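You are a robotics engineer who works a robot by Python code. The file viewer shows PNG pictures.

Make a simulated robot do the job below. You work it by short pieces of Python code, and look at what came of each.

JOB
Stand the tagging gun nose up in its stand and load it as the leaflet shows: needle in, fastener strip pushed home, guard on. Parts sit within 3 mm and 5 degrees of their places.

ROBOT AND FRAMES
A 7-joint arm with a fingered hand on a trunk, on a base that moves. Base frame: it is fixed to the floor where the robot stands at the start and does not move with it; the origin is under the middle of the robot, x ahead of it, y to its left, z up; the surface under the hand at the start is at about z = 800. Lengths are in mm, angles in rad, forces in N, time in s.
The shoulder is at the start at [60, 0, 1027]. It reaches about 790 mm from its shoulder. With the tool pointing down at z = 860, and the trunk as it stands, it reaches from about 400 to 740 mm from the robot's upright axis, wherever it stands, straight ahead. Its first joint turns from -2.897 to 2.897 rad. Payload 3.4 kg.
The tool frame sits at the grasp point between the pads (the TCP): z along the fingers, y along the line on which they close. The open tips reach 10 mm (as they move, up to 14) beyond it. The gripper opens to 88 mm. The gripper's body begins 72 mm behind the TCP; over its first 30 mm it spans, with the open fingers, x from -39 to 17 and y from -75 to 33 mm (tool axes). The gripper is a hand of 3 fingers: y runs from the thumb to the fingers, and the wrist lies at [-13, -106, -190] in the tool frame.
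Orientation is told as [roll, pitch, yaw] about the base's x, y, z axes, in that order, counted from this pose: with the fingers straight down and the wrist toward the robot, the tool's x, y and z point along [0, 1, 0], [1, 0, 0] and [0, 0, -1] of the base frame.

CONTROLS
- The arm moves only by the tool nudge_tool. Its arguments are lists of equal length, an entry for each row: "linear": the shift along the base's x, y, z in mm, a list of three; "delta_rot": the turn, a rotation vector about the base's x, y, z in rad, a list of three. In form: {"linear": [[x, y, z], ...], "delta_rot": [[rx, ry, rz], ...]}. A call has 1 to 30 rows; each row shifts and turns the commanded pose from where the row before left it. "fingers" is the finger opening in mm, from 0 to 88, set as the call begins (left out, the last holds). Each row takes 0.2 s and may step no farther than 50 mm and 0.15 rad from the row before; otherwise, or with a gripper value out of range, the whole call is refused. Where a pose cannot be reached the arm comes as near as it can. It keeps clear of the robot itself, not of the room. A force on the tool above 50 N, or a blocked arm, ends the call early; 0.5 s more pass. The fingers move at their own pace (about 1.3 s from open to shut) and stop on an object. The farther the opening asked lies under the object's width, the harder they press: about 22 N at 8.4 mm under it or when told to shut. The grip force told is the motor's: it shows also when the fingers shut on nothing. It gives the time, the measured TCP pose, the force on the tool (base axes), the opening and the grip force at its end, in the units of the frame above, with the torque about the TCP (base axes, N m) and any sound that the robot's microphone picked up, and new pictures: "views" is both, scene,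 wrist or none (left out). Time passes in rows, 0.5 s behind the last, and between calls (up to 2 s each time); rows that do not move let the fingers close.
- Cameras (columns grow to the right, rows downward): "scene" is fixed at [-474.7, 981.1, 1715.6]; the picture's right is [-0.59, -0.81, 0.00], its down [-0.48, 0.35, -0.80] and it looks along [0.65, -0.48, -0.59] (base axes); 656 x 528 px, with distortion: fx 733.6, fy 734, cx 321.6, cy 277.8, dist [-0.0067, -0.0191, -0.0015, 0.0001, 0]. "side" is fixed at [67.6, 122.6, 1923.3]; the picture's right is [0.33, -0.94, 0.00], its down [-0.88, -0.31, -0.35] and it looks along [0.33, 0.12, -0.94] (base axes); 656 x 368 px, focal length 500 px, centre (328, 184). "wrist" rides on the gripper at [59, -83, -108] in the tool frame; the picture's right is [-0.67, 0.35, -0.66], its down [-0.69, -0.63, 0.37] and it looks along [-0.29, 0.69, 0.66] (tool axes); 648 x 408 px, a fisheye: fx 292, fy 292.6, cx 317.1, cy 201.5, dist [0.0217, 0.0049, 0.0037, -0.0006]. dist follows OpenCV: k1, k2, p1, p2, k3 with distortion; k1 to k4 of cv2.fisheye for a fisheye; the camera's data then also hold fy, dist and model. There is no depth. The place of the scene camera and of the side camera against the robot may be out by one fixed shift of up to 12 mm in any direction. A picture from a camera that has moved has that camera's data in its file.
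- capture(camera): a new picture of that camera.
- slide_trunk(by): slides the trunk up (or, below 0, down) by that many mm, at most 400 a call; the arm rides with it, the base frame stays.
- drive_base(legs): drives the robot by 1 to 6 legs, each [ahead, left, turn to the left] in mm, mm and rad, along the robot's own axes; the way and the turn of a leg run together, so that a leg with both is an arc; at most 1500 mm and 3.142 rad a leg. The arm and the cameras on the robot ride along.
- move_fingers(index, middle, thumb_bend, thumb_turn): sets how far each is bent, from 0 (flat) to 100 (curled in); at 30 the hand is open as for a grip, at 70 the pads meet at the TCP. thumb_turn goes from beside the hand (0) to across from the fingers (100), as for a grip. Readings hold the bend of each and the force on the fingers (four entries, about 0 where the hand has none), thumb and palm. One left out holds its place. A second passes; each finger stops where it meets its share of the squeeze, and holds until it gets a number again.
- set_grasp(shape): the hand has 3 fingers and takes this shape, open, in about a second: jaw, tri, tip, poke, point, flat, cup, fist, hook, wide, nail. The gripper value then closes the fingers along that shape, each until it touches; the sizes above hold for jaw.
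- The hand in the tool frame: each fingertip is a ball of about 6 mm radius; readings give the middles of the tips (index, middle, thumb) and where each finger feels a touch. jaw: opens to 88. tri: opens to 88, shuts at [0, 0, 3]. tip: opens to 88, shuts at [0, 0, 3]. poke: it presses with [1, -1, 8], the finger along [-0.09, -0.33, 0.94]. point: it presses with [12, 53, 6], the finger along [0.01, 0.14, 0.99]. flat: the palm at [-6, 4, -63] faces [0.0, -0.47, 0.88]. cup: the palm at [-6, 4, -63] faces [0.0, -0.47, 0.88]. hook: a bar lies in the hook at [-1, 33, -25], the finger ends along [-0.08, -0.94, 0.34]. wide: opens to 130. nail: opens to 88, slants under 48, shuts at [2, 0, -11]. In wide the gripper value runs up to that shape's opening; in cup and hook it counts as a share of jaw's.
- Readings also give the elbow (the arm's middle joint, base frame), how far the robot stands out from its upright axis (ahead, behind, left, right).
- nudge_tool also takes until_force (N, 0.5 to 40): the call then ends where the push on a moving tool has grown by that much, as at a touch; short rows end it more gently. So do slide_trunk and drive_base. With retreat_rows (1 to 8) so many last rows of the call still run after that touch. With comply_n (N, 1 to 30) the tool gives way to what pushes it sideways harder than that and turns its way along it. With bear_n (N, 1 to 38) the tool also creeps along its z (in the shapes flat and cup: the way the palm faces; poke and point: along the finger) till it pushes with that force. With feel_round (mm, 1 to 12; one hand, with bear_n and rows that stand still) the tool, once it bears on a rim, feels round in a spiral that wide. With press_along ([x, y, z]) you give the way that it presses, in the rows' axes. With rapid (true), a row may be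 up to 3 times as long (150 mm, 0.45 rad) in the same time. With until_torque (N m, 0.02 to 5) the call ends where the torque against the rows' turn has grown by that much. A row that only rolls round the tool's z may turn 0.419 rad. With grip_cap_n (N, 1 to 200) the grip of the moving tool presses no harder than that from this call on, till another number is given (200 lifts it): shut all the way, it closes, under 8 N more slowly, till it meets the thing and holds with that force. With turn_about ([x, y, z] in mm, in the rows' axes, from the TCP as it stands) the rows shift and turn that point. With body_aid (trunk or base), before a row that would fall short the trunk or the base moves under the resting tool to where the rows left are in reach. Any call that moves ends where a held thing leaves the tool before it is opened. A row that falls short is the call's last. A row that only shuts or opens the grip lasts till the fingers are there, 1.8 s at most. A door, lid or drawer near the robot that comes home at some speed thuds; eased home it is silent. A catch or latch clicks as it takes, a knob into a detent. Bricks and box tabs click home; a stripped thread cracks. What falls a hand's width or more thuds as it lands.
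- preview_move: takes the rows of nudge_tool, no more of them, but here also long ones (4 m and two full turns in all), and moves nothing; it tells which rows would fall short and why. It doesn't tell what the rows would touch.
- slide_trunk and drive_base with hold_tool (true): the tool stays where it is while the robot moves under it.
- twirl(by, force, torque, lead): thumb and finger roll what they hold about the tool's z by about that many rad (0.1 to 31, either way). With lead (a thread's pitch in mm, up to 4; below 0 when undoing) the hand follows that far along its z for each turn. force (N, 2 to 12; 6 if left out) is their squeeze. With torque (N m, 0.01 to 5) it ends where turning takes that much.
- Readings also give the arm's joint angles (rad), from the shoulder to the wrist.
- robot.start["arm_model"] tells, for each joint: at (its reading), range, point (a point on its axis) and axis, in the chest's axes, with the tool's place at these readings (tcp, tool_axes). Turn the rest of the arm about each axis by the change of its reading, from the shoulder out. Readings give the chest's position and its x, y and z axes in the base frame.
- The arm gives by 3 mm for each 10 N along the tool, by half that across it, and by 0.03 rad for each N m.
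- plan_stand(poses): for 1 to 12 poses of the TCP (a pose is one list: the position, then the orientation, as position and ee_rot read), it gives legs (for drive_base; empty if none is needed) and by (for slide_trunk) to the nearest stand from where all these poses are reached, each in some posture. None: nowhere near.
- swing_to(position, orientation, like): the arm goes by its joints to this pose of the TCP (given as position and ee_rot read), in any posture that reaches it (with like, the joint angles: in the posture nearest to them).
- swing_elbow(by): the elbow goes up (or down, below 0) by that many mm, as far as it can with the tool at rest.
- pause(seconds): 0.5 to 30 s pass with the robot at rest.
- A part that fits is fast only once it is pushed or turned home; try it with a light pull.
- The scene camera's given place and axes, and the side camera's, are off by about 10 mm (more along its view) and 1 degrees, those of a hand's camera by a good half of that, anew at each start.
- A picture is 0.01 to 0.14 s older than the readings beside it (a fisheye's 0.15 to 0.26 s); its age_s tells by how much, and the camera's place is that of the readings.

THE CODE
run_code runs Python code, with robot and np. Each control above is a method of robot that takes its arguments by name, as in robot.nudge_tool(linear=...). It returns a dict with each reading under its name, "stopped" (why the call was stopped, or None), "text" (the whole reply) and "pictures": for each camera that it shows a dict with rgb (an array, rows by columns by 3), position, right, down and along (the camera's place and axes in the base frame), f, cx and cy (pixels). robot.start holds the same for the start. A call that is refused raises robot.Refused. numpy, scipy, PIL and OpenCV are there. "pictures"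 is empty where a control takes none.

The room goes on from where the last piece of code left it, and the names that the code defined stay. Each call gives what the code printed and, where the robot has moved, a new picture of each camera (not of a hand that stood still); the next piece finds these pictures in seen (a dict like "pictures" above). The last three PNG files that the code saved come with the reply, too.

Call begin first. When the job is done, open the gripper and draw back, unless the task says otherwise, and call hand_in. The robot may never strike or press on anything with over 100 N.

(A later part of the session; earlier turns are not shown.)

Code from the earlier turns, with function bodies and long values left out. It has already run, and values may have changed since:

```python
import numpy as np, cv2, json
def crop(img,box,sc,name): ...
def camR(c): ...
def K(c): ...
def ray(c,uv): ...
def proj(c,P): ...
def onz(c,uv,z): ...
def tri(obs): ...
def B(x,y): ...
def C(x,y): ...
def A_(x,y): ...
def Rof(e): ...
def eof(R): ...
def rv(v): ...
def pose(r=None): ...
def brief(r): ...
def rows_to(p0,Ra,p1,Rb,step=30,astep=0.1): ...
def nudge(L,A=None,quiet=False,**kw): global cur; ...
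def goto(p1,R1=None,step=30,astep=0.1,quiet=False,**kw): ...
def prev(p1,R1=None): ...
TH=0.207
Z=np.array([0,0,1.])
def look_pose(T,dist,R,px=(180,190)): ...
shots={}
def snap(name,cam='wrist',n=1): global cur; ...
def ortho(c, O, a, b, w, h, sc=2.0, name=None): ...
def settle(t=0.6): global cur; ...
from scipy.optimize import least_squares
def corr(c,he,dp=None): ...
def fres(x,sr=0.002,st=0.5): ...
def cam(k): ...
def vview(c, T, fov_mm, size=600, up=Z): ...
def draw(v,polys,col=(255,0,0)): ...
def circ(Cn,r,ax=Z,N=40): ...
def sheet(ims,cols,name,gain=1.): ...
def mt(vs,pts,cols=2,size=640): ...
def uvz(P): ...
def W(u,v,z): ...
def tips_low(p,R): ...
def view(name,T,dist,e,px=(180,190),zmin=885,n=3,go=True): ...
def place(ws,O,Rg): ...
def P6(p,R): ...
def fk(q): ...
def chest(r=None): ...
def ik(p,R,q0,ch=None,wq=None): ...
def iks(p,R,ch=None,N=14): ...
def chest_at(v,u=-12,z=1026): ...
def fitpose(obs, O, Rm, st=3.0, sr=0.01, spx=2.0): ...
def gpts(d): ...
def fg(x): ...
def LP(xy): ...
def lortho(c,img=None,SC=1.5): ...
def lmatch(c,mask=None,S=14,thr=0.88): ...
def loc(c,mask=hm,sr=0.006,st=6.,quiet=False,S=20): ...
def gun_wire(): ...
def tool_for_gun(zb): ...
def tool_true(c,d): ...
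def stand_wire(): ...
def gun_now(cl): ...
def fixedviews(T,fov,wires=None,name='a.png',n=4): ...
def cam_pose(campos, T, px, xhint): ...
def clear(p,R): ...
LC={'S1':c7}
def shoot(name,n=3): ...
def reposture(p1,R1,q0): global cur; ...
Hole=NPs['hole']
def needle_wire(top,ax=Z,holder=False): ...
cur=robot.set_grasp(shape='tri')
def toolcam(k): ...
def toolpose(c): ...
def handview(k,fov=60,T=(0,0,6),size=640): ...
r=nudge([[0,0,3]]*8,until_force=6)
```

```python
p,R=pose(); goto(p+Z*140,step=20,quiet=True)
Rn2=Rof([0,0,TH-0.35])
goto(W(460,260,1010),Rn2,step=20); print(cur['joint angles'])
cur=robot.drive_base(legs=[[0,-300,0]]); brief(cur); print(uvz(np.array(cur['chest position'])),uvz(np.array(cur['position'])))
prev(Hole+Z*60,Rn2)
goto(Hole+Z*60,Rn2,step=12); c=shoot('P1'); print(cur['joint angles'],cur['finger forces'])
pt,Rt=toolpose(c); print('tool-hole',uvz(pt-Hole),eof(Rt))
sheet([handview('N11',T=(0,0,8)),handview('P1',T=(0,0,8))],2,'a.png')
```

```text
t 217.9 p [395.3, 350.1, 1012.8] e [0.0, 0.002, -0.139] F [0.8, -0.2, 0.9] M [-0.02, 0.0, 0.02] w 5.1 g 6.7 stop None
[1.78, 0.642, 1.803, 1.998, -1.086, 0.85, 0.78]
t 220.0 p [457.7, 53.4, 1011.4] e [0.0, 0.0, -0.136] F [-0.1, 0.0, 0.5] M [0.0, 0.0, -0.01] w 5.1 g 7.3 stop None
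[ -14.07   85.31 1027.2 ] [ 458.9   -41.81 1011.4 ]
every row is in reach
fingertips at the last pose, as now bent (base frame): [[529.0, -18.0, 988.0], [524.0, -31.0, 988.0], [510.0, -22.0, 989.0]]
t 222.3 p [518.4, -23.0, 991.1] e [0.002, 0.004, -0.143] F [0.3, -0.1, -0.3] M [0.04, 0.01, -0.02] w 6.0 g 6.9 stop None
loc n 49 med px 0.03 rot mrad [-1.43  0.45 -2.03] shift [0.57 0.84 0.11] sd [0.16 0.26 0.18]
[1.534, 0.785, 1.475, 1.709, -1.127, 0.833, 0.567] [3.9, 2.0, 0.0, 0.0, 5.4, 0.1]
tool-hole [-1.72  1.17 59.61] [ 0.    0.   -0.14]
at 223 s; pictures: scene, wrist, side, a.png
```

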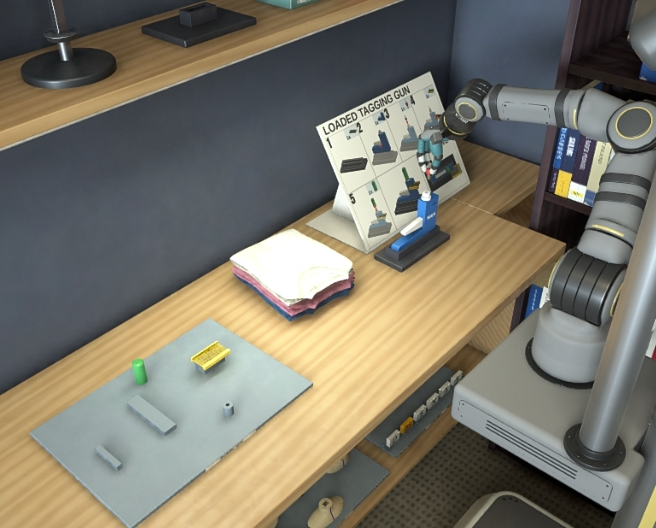

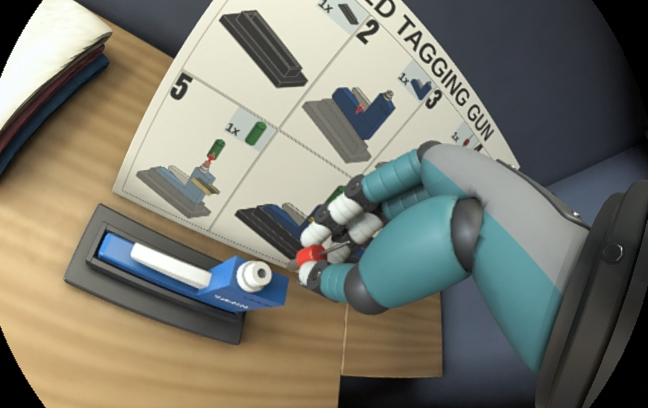

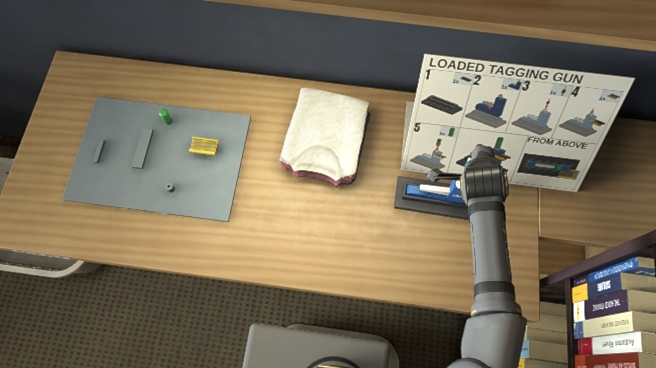

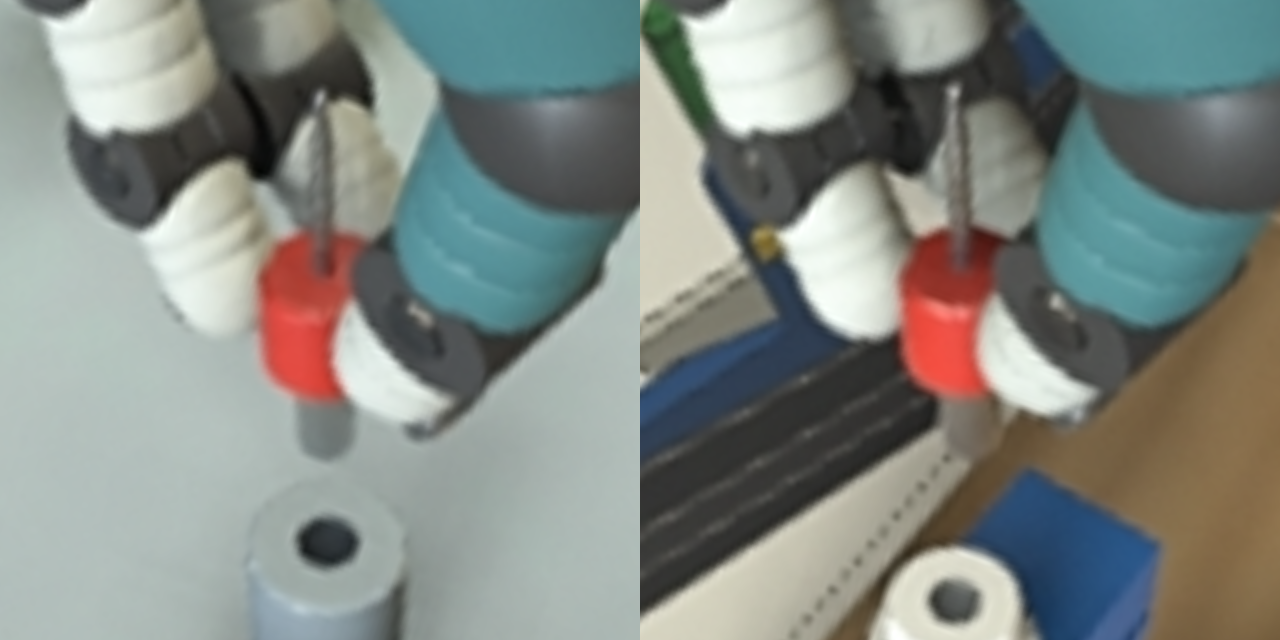

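```python
def ray_near(v,uv,P0,d0):
    r=ray(v,uv); A=np.c_[r,-np.array(d0,float)]; t=np.linalg.lstsq(A,np.array(P0)-v['position'],rcond=None)[0]; return v['position']+r*t[0]
v8=handview('N8'); top8=ray_near(v8,(328,285),[1,0,0],[0,0,1]); tip8=ray_near(v8,(328,113),top8,[0,0,1]); Ln=np.linalg.norm(tip8-top8); print(top8,tip8,Ln)
def fit_needle(k,tip,top,end,Ls=None,pivot=(1.0,0.3,3)):
    v=handview(k,T=(0,0,8))
    def f(x):
        a=np.array([x[3],x[4],1]); a/=np.linalg.norm(a); T=x[:3]; L=x[5] if Ls is None else Ls
        pv=T+a*(pivot[2]-T[2])/a[2]
        return np.r_[(proj(v,[T-a*Ln,T,T+a*L])-[tip,top,end]).ravel()/np.array([1,2.5,1,1.5,1,2.5]),(pv-pivot)[:2]/0.6,(x[5]-22)/5]
    so=least_squares(f,[1,0,0,0,0,22]); x_=so.x; a=np.array([x_[3],x_[4],1]); a/=np.linalg.norm(a); L=x_[5] if Ls is None else Ls
    print('top',x_[:3],'axis deg',np.degrees(a[:2]),'L',L,'end',x_[:3]+a*L,'res',so.fun); return x_[:3],a,L
t11,a11,Ls=fit_needle('N11',(320,94),(323,272),(326,440))
tP,aP,_=fit_needle('P1',(315,88),(321,266),(331,436),Ls)
```

```text
[-0.25 -0.9   0.69] [ -0.19  -0.86 -19.49] 20.17576885817469
top [-0.07 -0.37  1.28] axis deg [ 0.48 -2.03] L 23.54591364490517 end [ 0.13 -1.2  24.81] res [-0.12 -0.02 -0.05  0.03 -0.15 -0.02 -1.75 -1.21  0.31]
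top [-0.07 -0.27  0.65] axis deg [-0.45 -2.73] L 23.54591364490517 end [-0.26 -1.39 24.17] res [-0.81 -0.29  1.38  0.35 -0.9  -0.22 -1.82 -1.13  0.  ]
at 223 s; pictures: none, as the robot has not moved
```

```python
def align_step(c,end_t,axis_t,target,wdir=-Z,rot=True,go=True,**kw):
    pt,Rt=toolpose(c); e=pt+Rt@end_t; a=Rt@axis_t
    w_=np.cross(a,wdir) if rot else np.zeros(3); d=target-(pt+rv(w_)@Rt@end_t)
    print('end-target',uvz(e-target),'tilt mrad',uvz(w_)*1e3,'move',uvz(d))
    if go:
        N=int(max(2,np.ceil(np.linalg.norm(d)/5),np.ceil(np.linalg.norm(w_)/0.02))); nudge([d/N]*N,[w_/N]*N,quiet=True,**kw)
endP=tP+aP*Ls
align_step(LC['P1'],endP,aP,Hole+Z*8); c=shoot('P2')
align_step(c,endP,aP,Hole+Z*3,until_force=2); c=shoot('P3'); align_step(c,endP,aP,Hole,go=False)
def show_needle(k,name='a.png'):
    c=LC[k]; pt,Rt=toolpose(c); v=vview(c,Hole+Z*10,44,640); v2=dict(v,rgb=v['rgb'].copy())
    draw(v2,[circ(Hole,3),circ(Hole,7.8)],(0,160,0)); draw(v2,[circ(pt+Rt@endP,2.7,Rt@aP),circ(pt+Rt@tP,6,Rt@aP),np.array([pt+Rt@endP,pt+Rt@(tP-aP*Ln)])],(0,0,255)); sheet([v,v2],2,name)
show_needle('P3'); print(cur['finger forces'])
```

```text
end-target [-3.18  1.43 27.44] tilt mrad [-10.13 -50.3    0.  ] move [  1.97  -1.18 -27.4 ]
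loc n 48 med px 0.02 rot mrad [ 0.68  1.99 -0.74] shift [ 0.13  0.44 -0.47] sd [0.14 0.24 0.19]
end-target [ 0.58 -0.25  4.5 ] tilt mrad [-2.55  3.01  0.  ] move [-0.5   0.31 -4.5 ]
loc n 50 med px 0.03 rot mrad [ 1.21  0.21 -0.34] shift [0.75 0.17 0.42] sd [0.13 0.22 0.19]
end-target [0.54 0.28 3.17] tilt mrad [ 3.11 -3.12  0.  ] move [-0.62 -0.36 -3.17]
[3.2, 1.2, 0.1, 0.0, 3.7, 0.1]
at 226 s; pictures: scene, wrist, side, a.png
```

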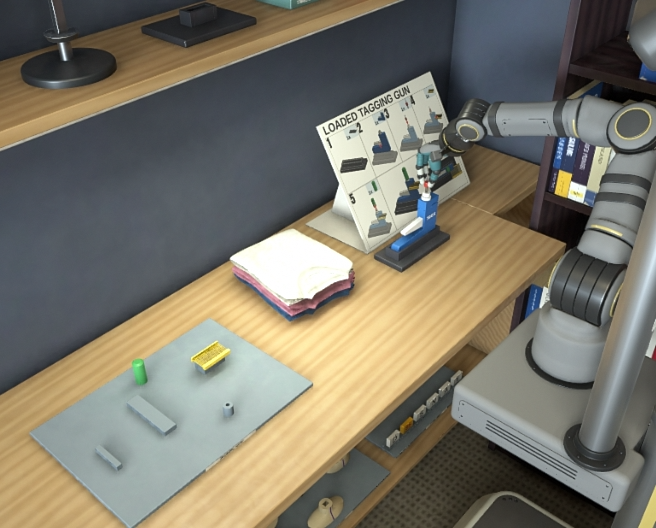

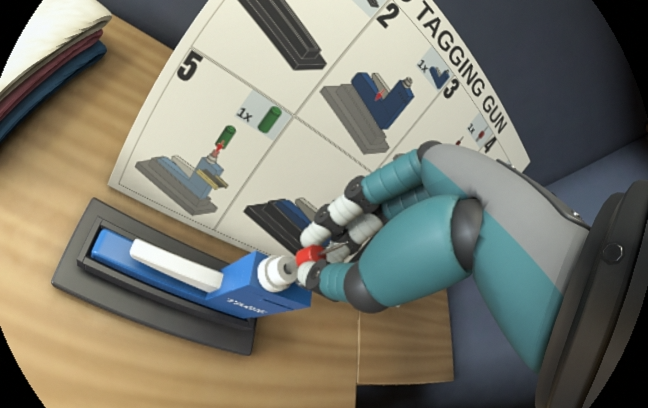

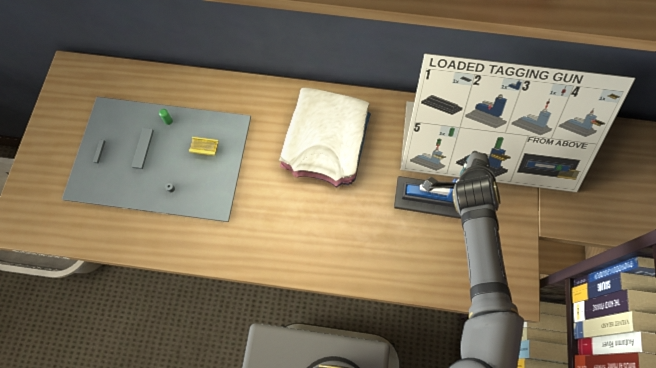

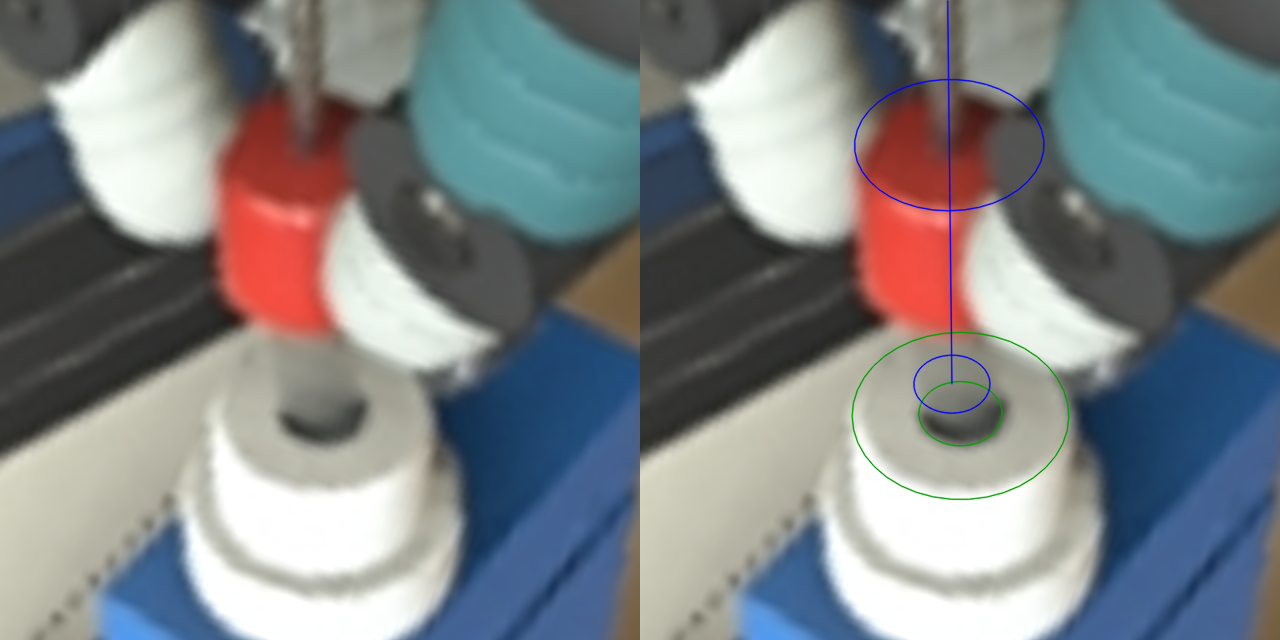

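```python
r=nudge([[0,0,0]]*4,fingers=0,grip_cap_n=10); print(r['finger forces'],r['fingertips'],r.get('touch'))
c=shoot('P4',n=6); align_step(c,endP,aP,Hole,go=False); print(cur['finger forces'])
show_needle('P4')
vs=[handview(k,T=(0,0,8)) for k in ['P1','P2','P3','P4']]; sheet(vs,2,'b.png')
```

```text
t 227.3 p [521.3, -22.9, 959.0] e [0.001, -0.045, -0.142] F [0.3, -1.2, 0.7] M [-0.03, 0.0, -0.01] w 3.2 g 7.1 stop None
[3.8, 1.9, 0.1, 0.0, 5.2, 0.1] [[8.5, 8.4, 4.6], [-8.1, 4.5, 3.0], [-1.5, -9.9, 1.8]] [[5.0, 4.5, 1.7], [-3.5, 3.9, 3.9], [0.0, -5.3, 2.8]]
loc n 50 med px 0.03 rot mrad [ 1.18  0.08 -0.32] shift [0.73 0.14 0.41] sd [0.13 0.22 0.19]
end-target [0.54 0.26 3.18] tilt mrad [ 3.03 -2.97  0.  ] move [-0.61 -0.33 -3.18]
[3.9, 1.8, 0.0, 0.0, 5.2, 0.1]
at 228 s; pictures: scene, wrist, side, a.png, b.png
```

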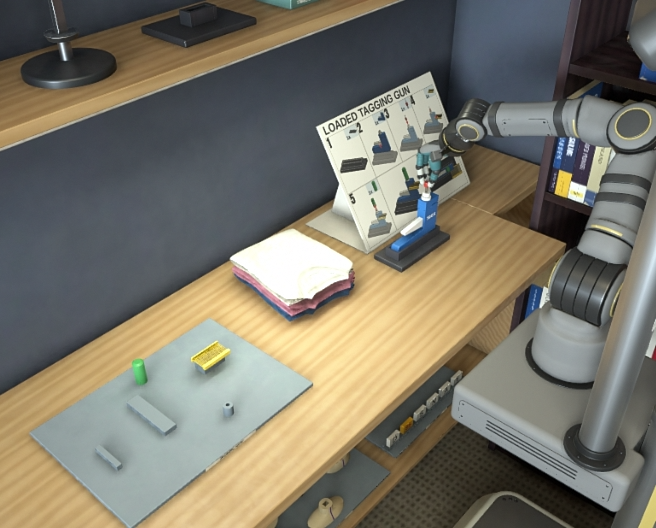

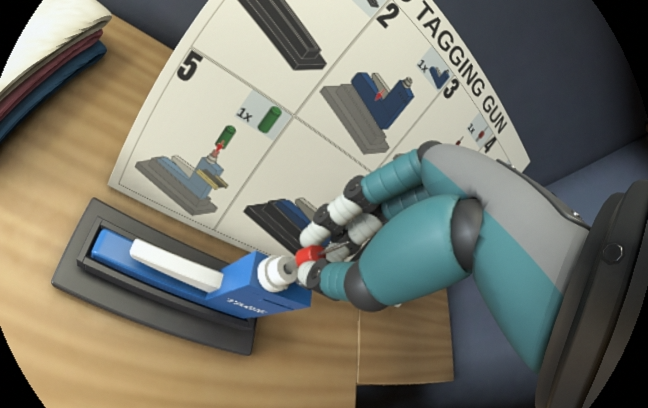

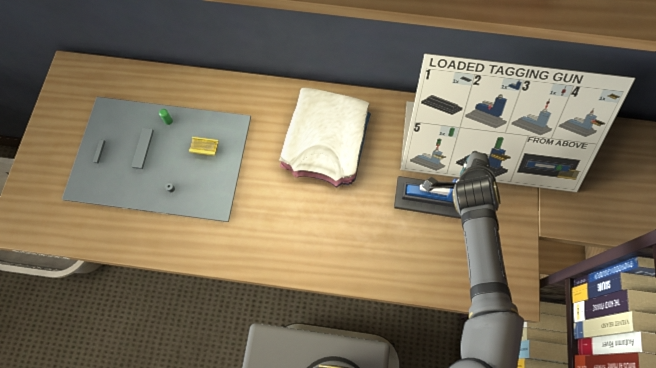

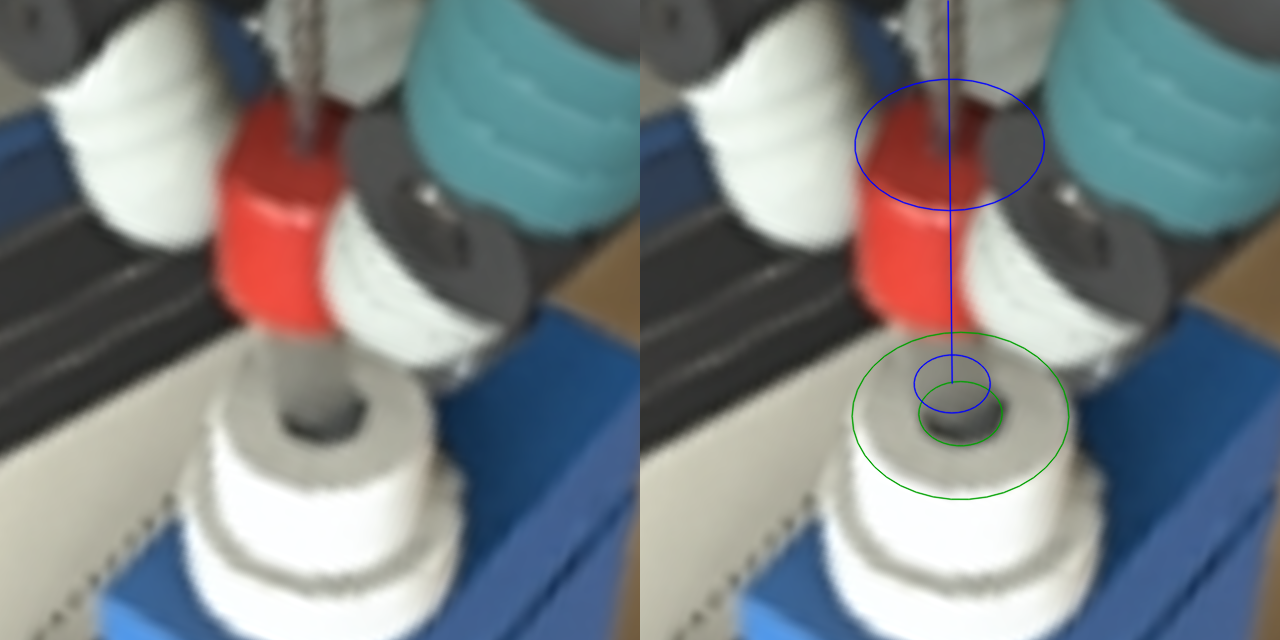

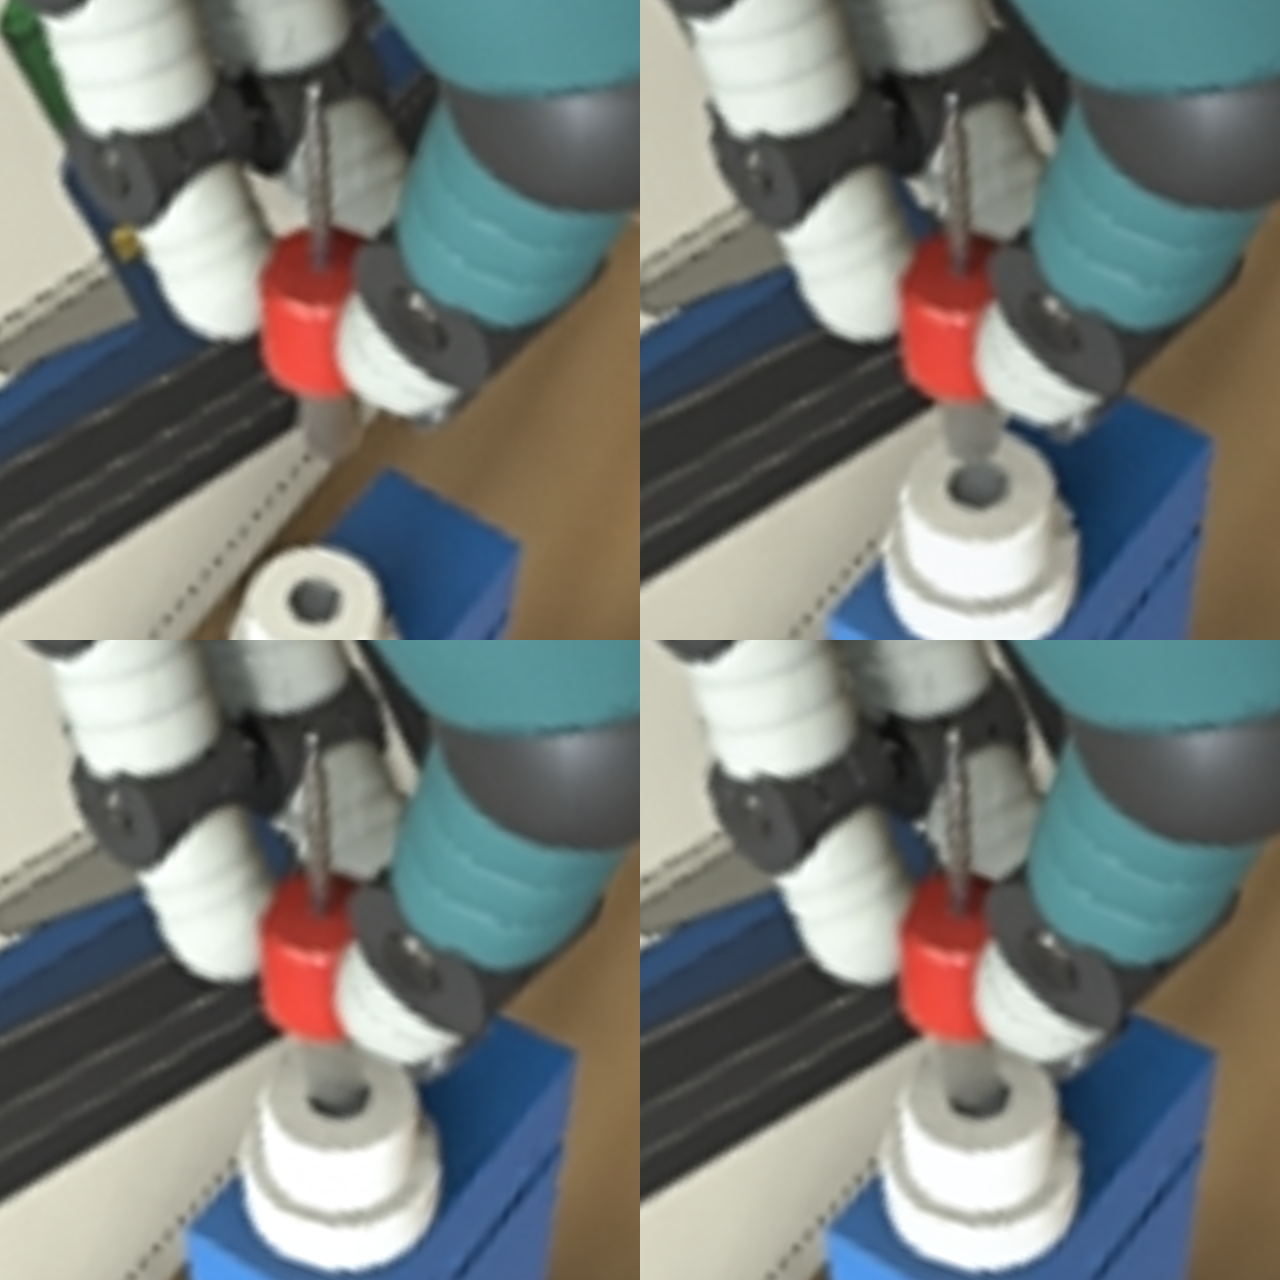

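```python
nudge([W(-0.45,-0.3,0)],quiet=True)
r=nudge([[0,0,-0.75]]*8,until_force=2); c=shoot('P5',n=4); align_step(c,endP,aP,Hole,go=False); print(cur['finger forces'],cur['ft_force'])
show_needle('P5')
```

```text
t 230.4 p [520.3, -24.9, 952.7] e [0.001, -0.045, -0.142] F [-0.2, -0.3, -0.6] M [0.02, 0.05, 0.0] w 1.8 g 7.2 stop None
loc n 47 med px 0.03 rot mrad [ 0.67 -1.7   0.08] shift [ 0.53  0.71 -1.61] sd [0.14 0.24 0.19]
end-target [ 0.19 -0.78 -1.94] tilt mrad [ 3.08 -3.08  0.  ] move [-0.26  0.71  1.94]
[4.9, 1.9, 0.1, 0.0, 5.8, 0.0] [-0.5, 0.0, 0.2]
at 231 s; pictures: scene, wrist, side, a.png
```

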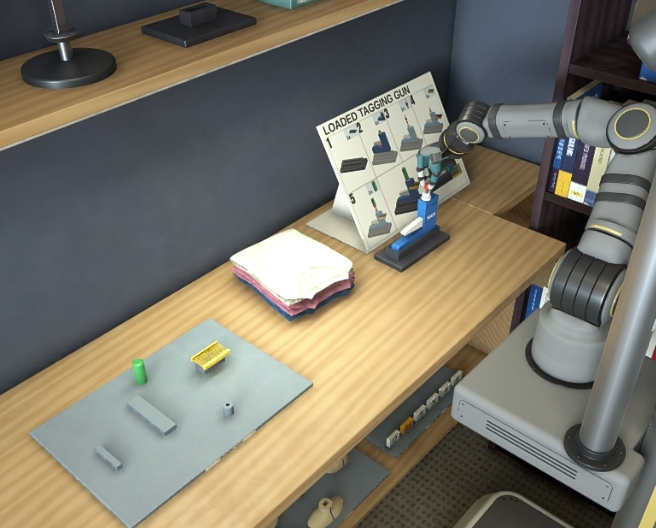

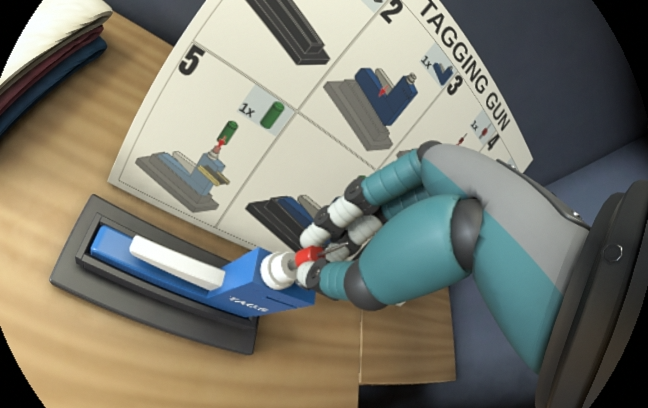

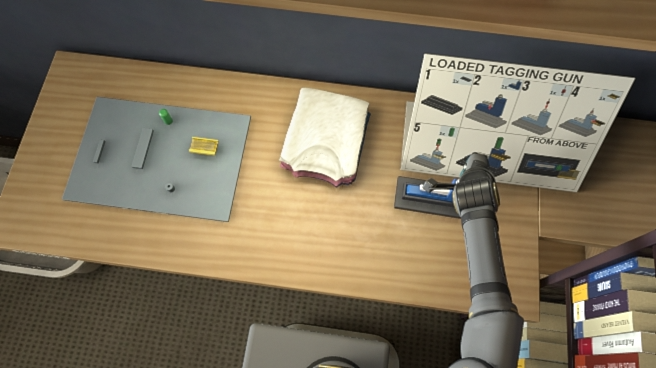

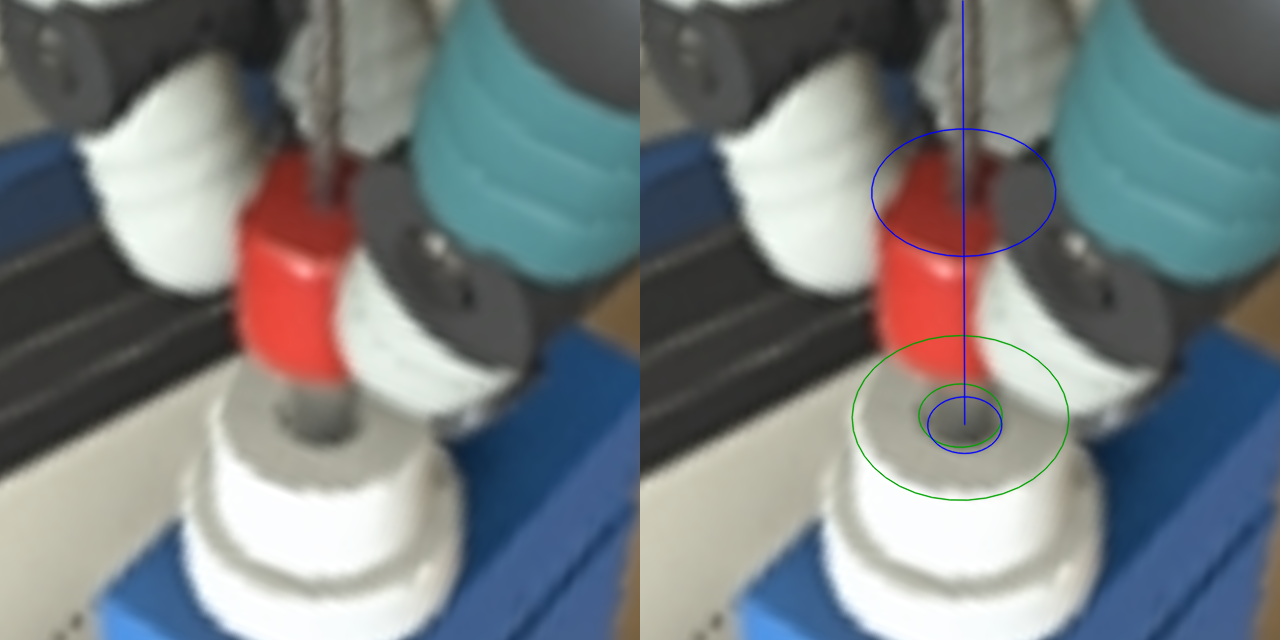

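```python
r=nudge([[0,0,-0.75]]*16,until_force=3); print(r['text'].split('\n')[0], r.get('sound')); c=shoot('P6',n=4); align_step(c,endP,aP,Hole,go=False); print(cur['finger forces'],cur['ft_force'],cur.get('touch'))
show_needle('P6')
```

```text
t 234.7 p [520.8, -24.0, 941.9] e [0.001, -0.045, -0.142] F [-0.9, 0.6, 0.8] M [0.02, -0.03, 0.02] w 3.6 g 10.3 stop stopped in row 16: the force on the tool changed by as much as was asked; the commanded pose now lies on the row's line, as far along as the tool got
time: 234.7 None
loc n 48 med px 0.02 rot mrad [ 1.9  -0.49  0.92] shift [-0.44 -0.36 -0.56] sd [0.13 0.22 0.19]
end-target [ -0.02  -0.47 -12.27] tilt mrad [ 3.05 -2.54  0.  ] move [-0.05  0.4  12.27]
[5.9, 2.0, 0.1, 0.0, 6.2, 0.1] [-0.4, 1.0, 1.0] [[5.3, 4.8, 3.2], [-4.1, 1.7, 4.3], [1.2, -5.5, 2.6]]
at 235 s; pictures: scene, wrist, side, a.png
```

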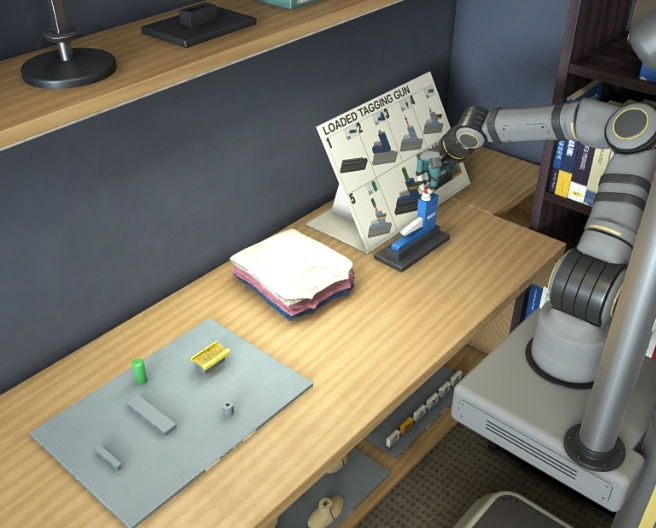

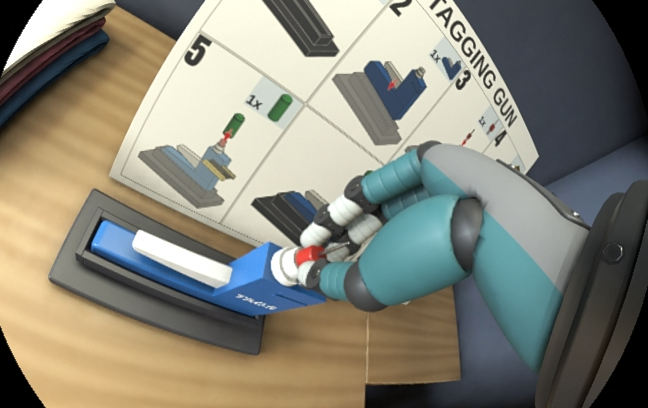

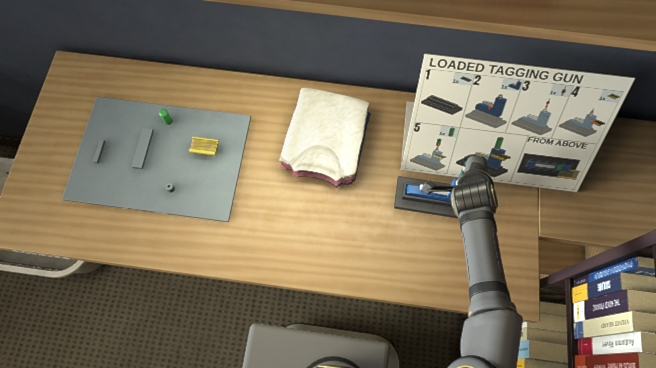

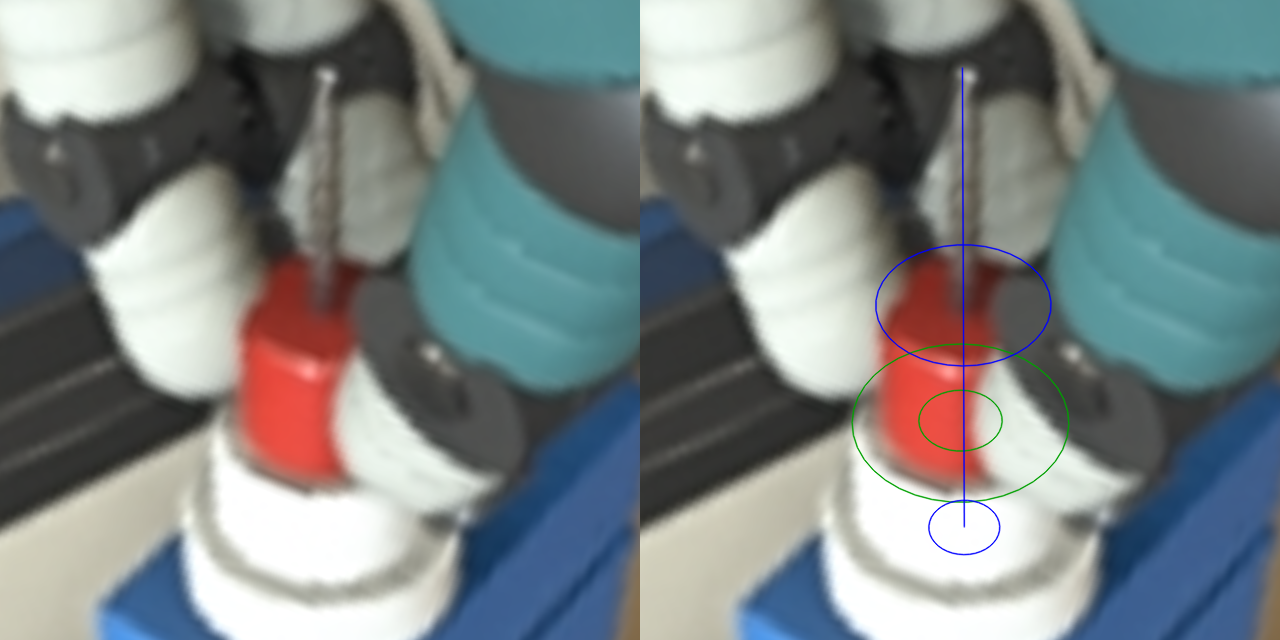

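```python
r=nudge([[0,0,-0.5]]*8,until_force=6); print([l for l in r['text'].split('\n') if 'sound' in l or 'click' in l]); c=shoot('P7',n=2); align_step(c,endP,aP,Hole,go=False); print(cur['finger forces'],cur['ft_force'])
nudge([[0,0,0.3]],quiet=True)
nudge([[0,0,0]]*5,fingers=34)
nudge([[0,0,5]]*10,until_force=3); c=shoot('P8',n=4)
v=vview(c,Hole+Z*8,60,640); v2=dict(v,rgb=v['rgb'].copy()); draw(v2,[circ(Hole+Z*11,6),circ(Hole,6),np.array([Hole+Z*11,Hole+Z*31.2])],(0,0,255)); sheet([v,v2],2,'a.png')
```

```text
t 237.7 p [520.5, -24.1, 941.4] e [0.001, -0.045, -0.142] F [-0.6, 1.0, 2.4] M [0.03, 0.01, -0.01] w 3.6 g 10.2 stop stopped in row 8: the force on the tool changed by as much as was asked; the commanded pose now lies on the row's line, as far along as the tool got
[]
loc n 48 med px 0.02 rot mrad [-0.85 -0.39  0.98] shift [0.09 0.02 0.52] sd [0.13 0.21 0.19]
end-target [ -0.01  -0.83 -12.99] tilt mrad [ 2.88 -2.44  0.  ] move [-0.04  0.76 12.99]
[7.8, 2.9, 0.1, 0.0, 9.1, 0.1] [-0.8, 0.0, 2.3]
t 241.1 p [520.7, -25.2, 942.4] e [0.001, -0.045, -0.142] F [0.6, -0.6, -0.5] M [0.0, -0.02, 0.01] w 33.2 g 0.0 stop None
t 243.6 p [521.2, -23.8, 991.4] e [0.001, -0.045, -0.142] F [-0.1, -0.7, -0.1] M [-0.02, -0.03, 0.0] w 33.2 g 0.0 stop None
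loc n 57 med px 0.03 rot mrad [-0.03  0.03  1.16] shift [-0.73 -0.72  0.18] sd [0.12 0.19 0.15]
at 244 s; pictures: scene, wrist, side, a.png
```

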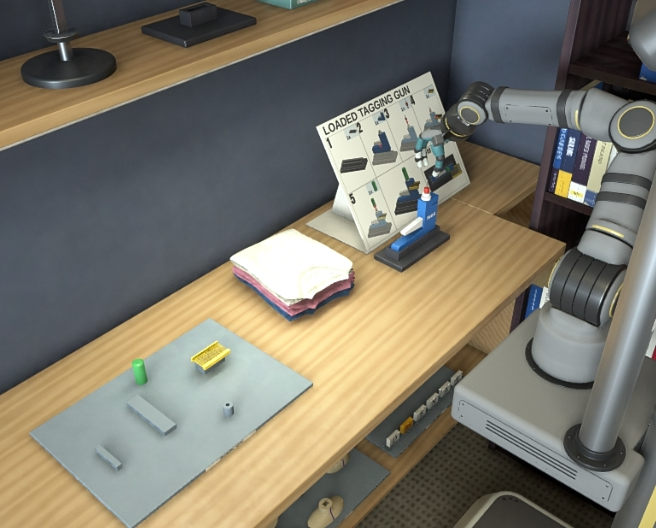

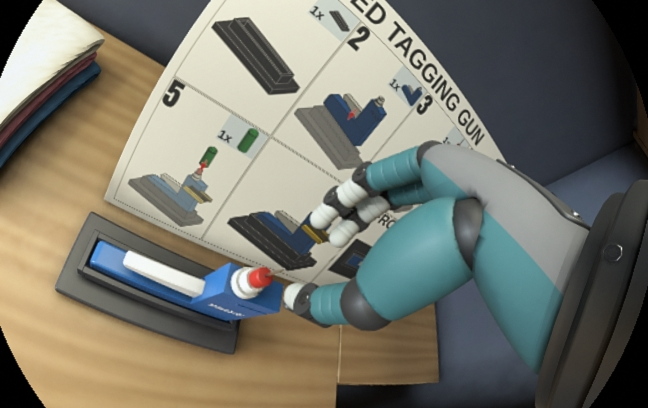

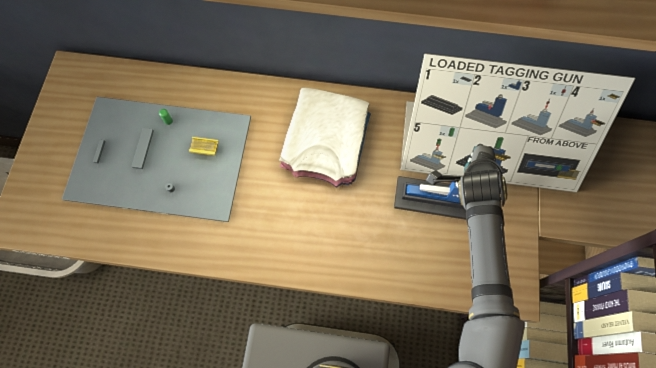

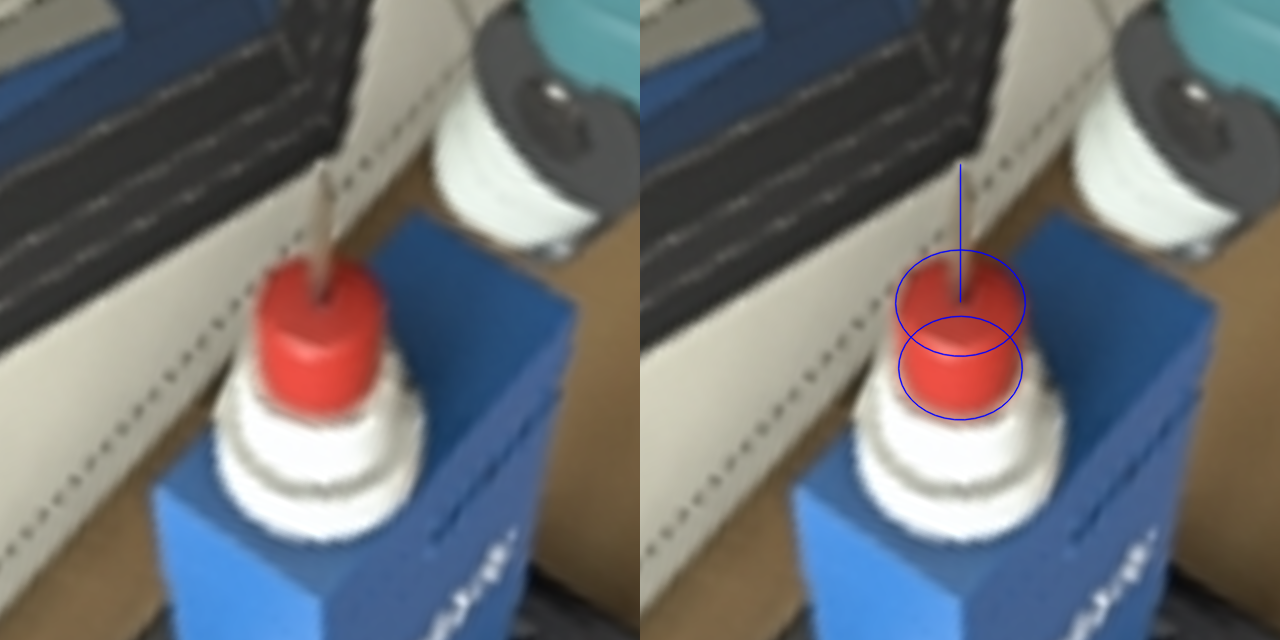

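```python
goto(W(440,60,1020),Rof([0,0,TH]),step=20,quiet=True); print(cur['joint angles'])
cur=robot.set_grasp(shape='jaw')
cur=robot.drive_base(legs=[[0,300,0]]); brief(cur); print(uvz(np.array(cur['chest position'])))
reposture(np.array(cur['position']),Rof([0,0,TH]),[0,-0.2,0,2.0,0,0.7,0])
St0=W(548,465,830)
view('T1',St0,150,[0,0.25,TH],px=(180,190),zmin=870)
view('T2',St0,150,[0,-0.45,TH-0.2],px=(170,200),zmin=860)
view('T3',St0,150,[0.1,-0.3,TH+0.7],px=(150,180),zmin=865)
view('T4',St0,150,[-0.3,-0.1,TH-0.7],px=(170,190),zmin=865)
TV=[vview(cam(k),St0,95,640) for k in ['T1','T2','T3','T4'] if k in shots]; sheet(TV,2,'a.png'); print(cur['joint angles'])
```

```text
[1.777, 0.689, 2.007, 2.122, -0.995, 0.833, 0.634]
t 249.8 p [355.8, 442.2, 1018.2] e [0.007, -0.002, 0.216] F [-0.1, 0.5, -0.1] M [-0.01, -0.02, -0.03] w 80.9 g 0.1 stop None
[ -11.88  380.36 1025.1 ]
target q [ 0.01 -0.19 -0.1   2.13  0.08  0.56 -0.17] 0.0 elbow [  32.36  376.26 1287.53]
t 253.4 p [354.8, 444.1, 1018.4] e [0.0, 0.002, 0.21] F [0.2, 0.7, -0.4] M [0.04, 0.03, 0.02] w 80.9 g 0.0 stop None
[0.007, -0.183, -0.108, 2.119, 0.094, 0.567, -0.18] [  34.3   375.98 1287.9 ]
T1 dist 195 [552.45 392.33 892.88] every row is in reach
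T2 dist 205 [494.57 400.56 894.4 ] every row is in reach
T3 dist 210 [591.24 369.52 892.17] every row is in reach
T4 dist 155 [513.23 413.52 880.  ] would fall short: row 6 (row 6: joint 7 at its end (1 is at the shoulder); short by 15.0 mm and 0.244 rad; another posture of the arm reaches the last
would fall short: row 6 (row 6: joint 7 at its end (1 is at the shoulder); short by 15.0 mm and 0.244 rad; another posture of the arm reaches the last pose; with body_aid the robot looks for a place from which the rows are in reach)
fingertips at the last pose, as now bent (base frame): [[462.0, 491.0, 879.0], [456.0, 478.0, 882.0], [373.0, 533.0, 872.0]]
[-0.157, 0.813, -0.641, 1.504, -1.517, -1.138, 1.279]
at 264 s; pictures: scene, wrist, side, a.png
```

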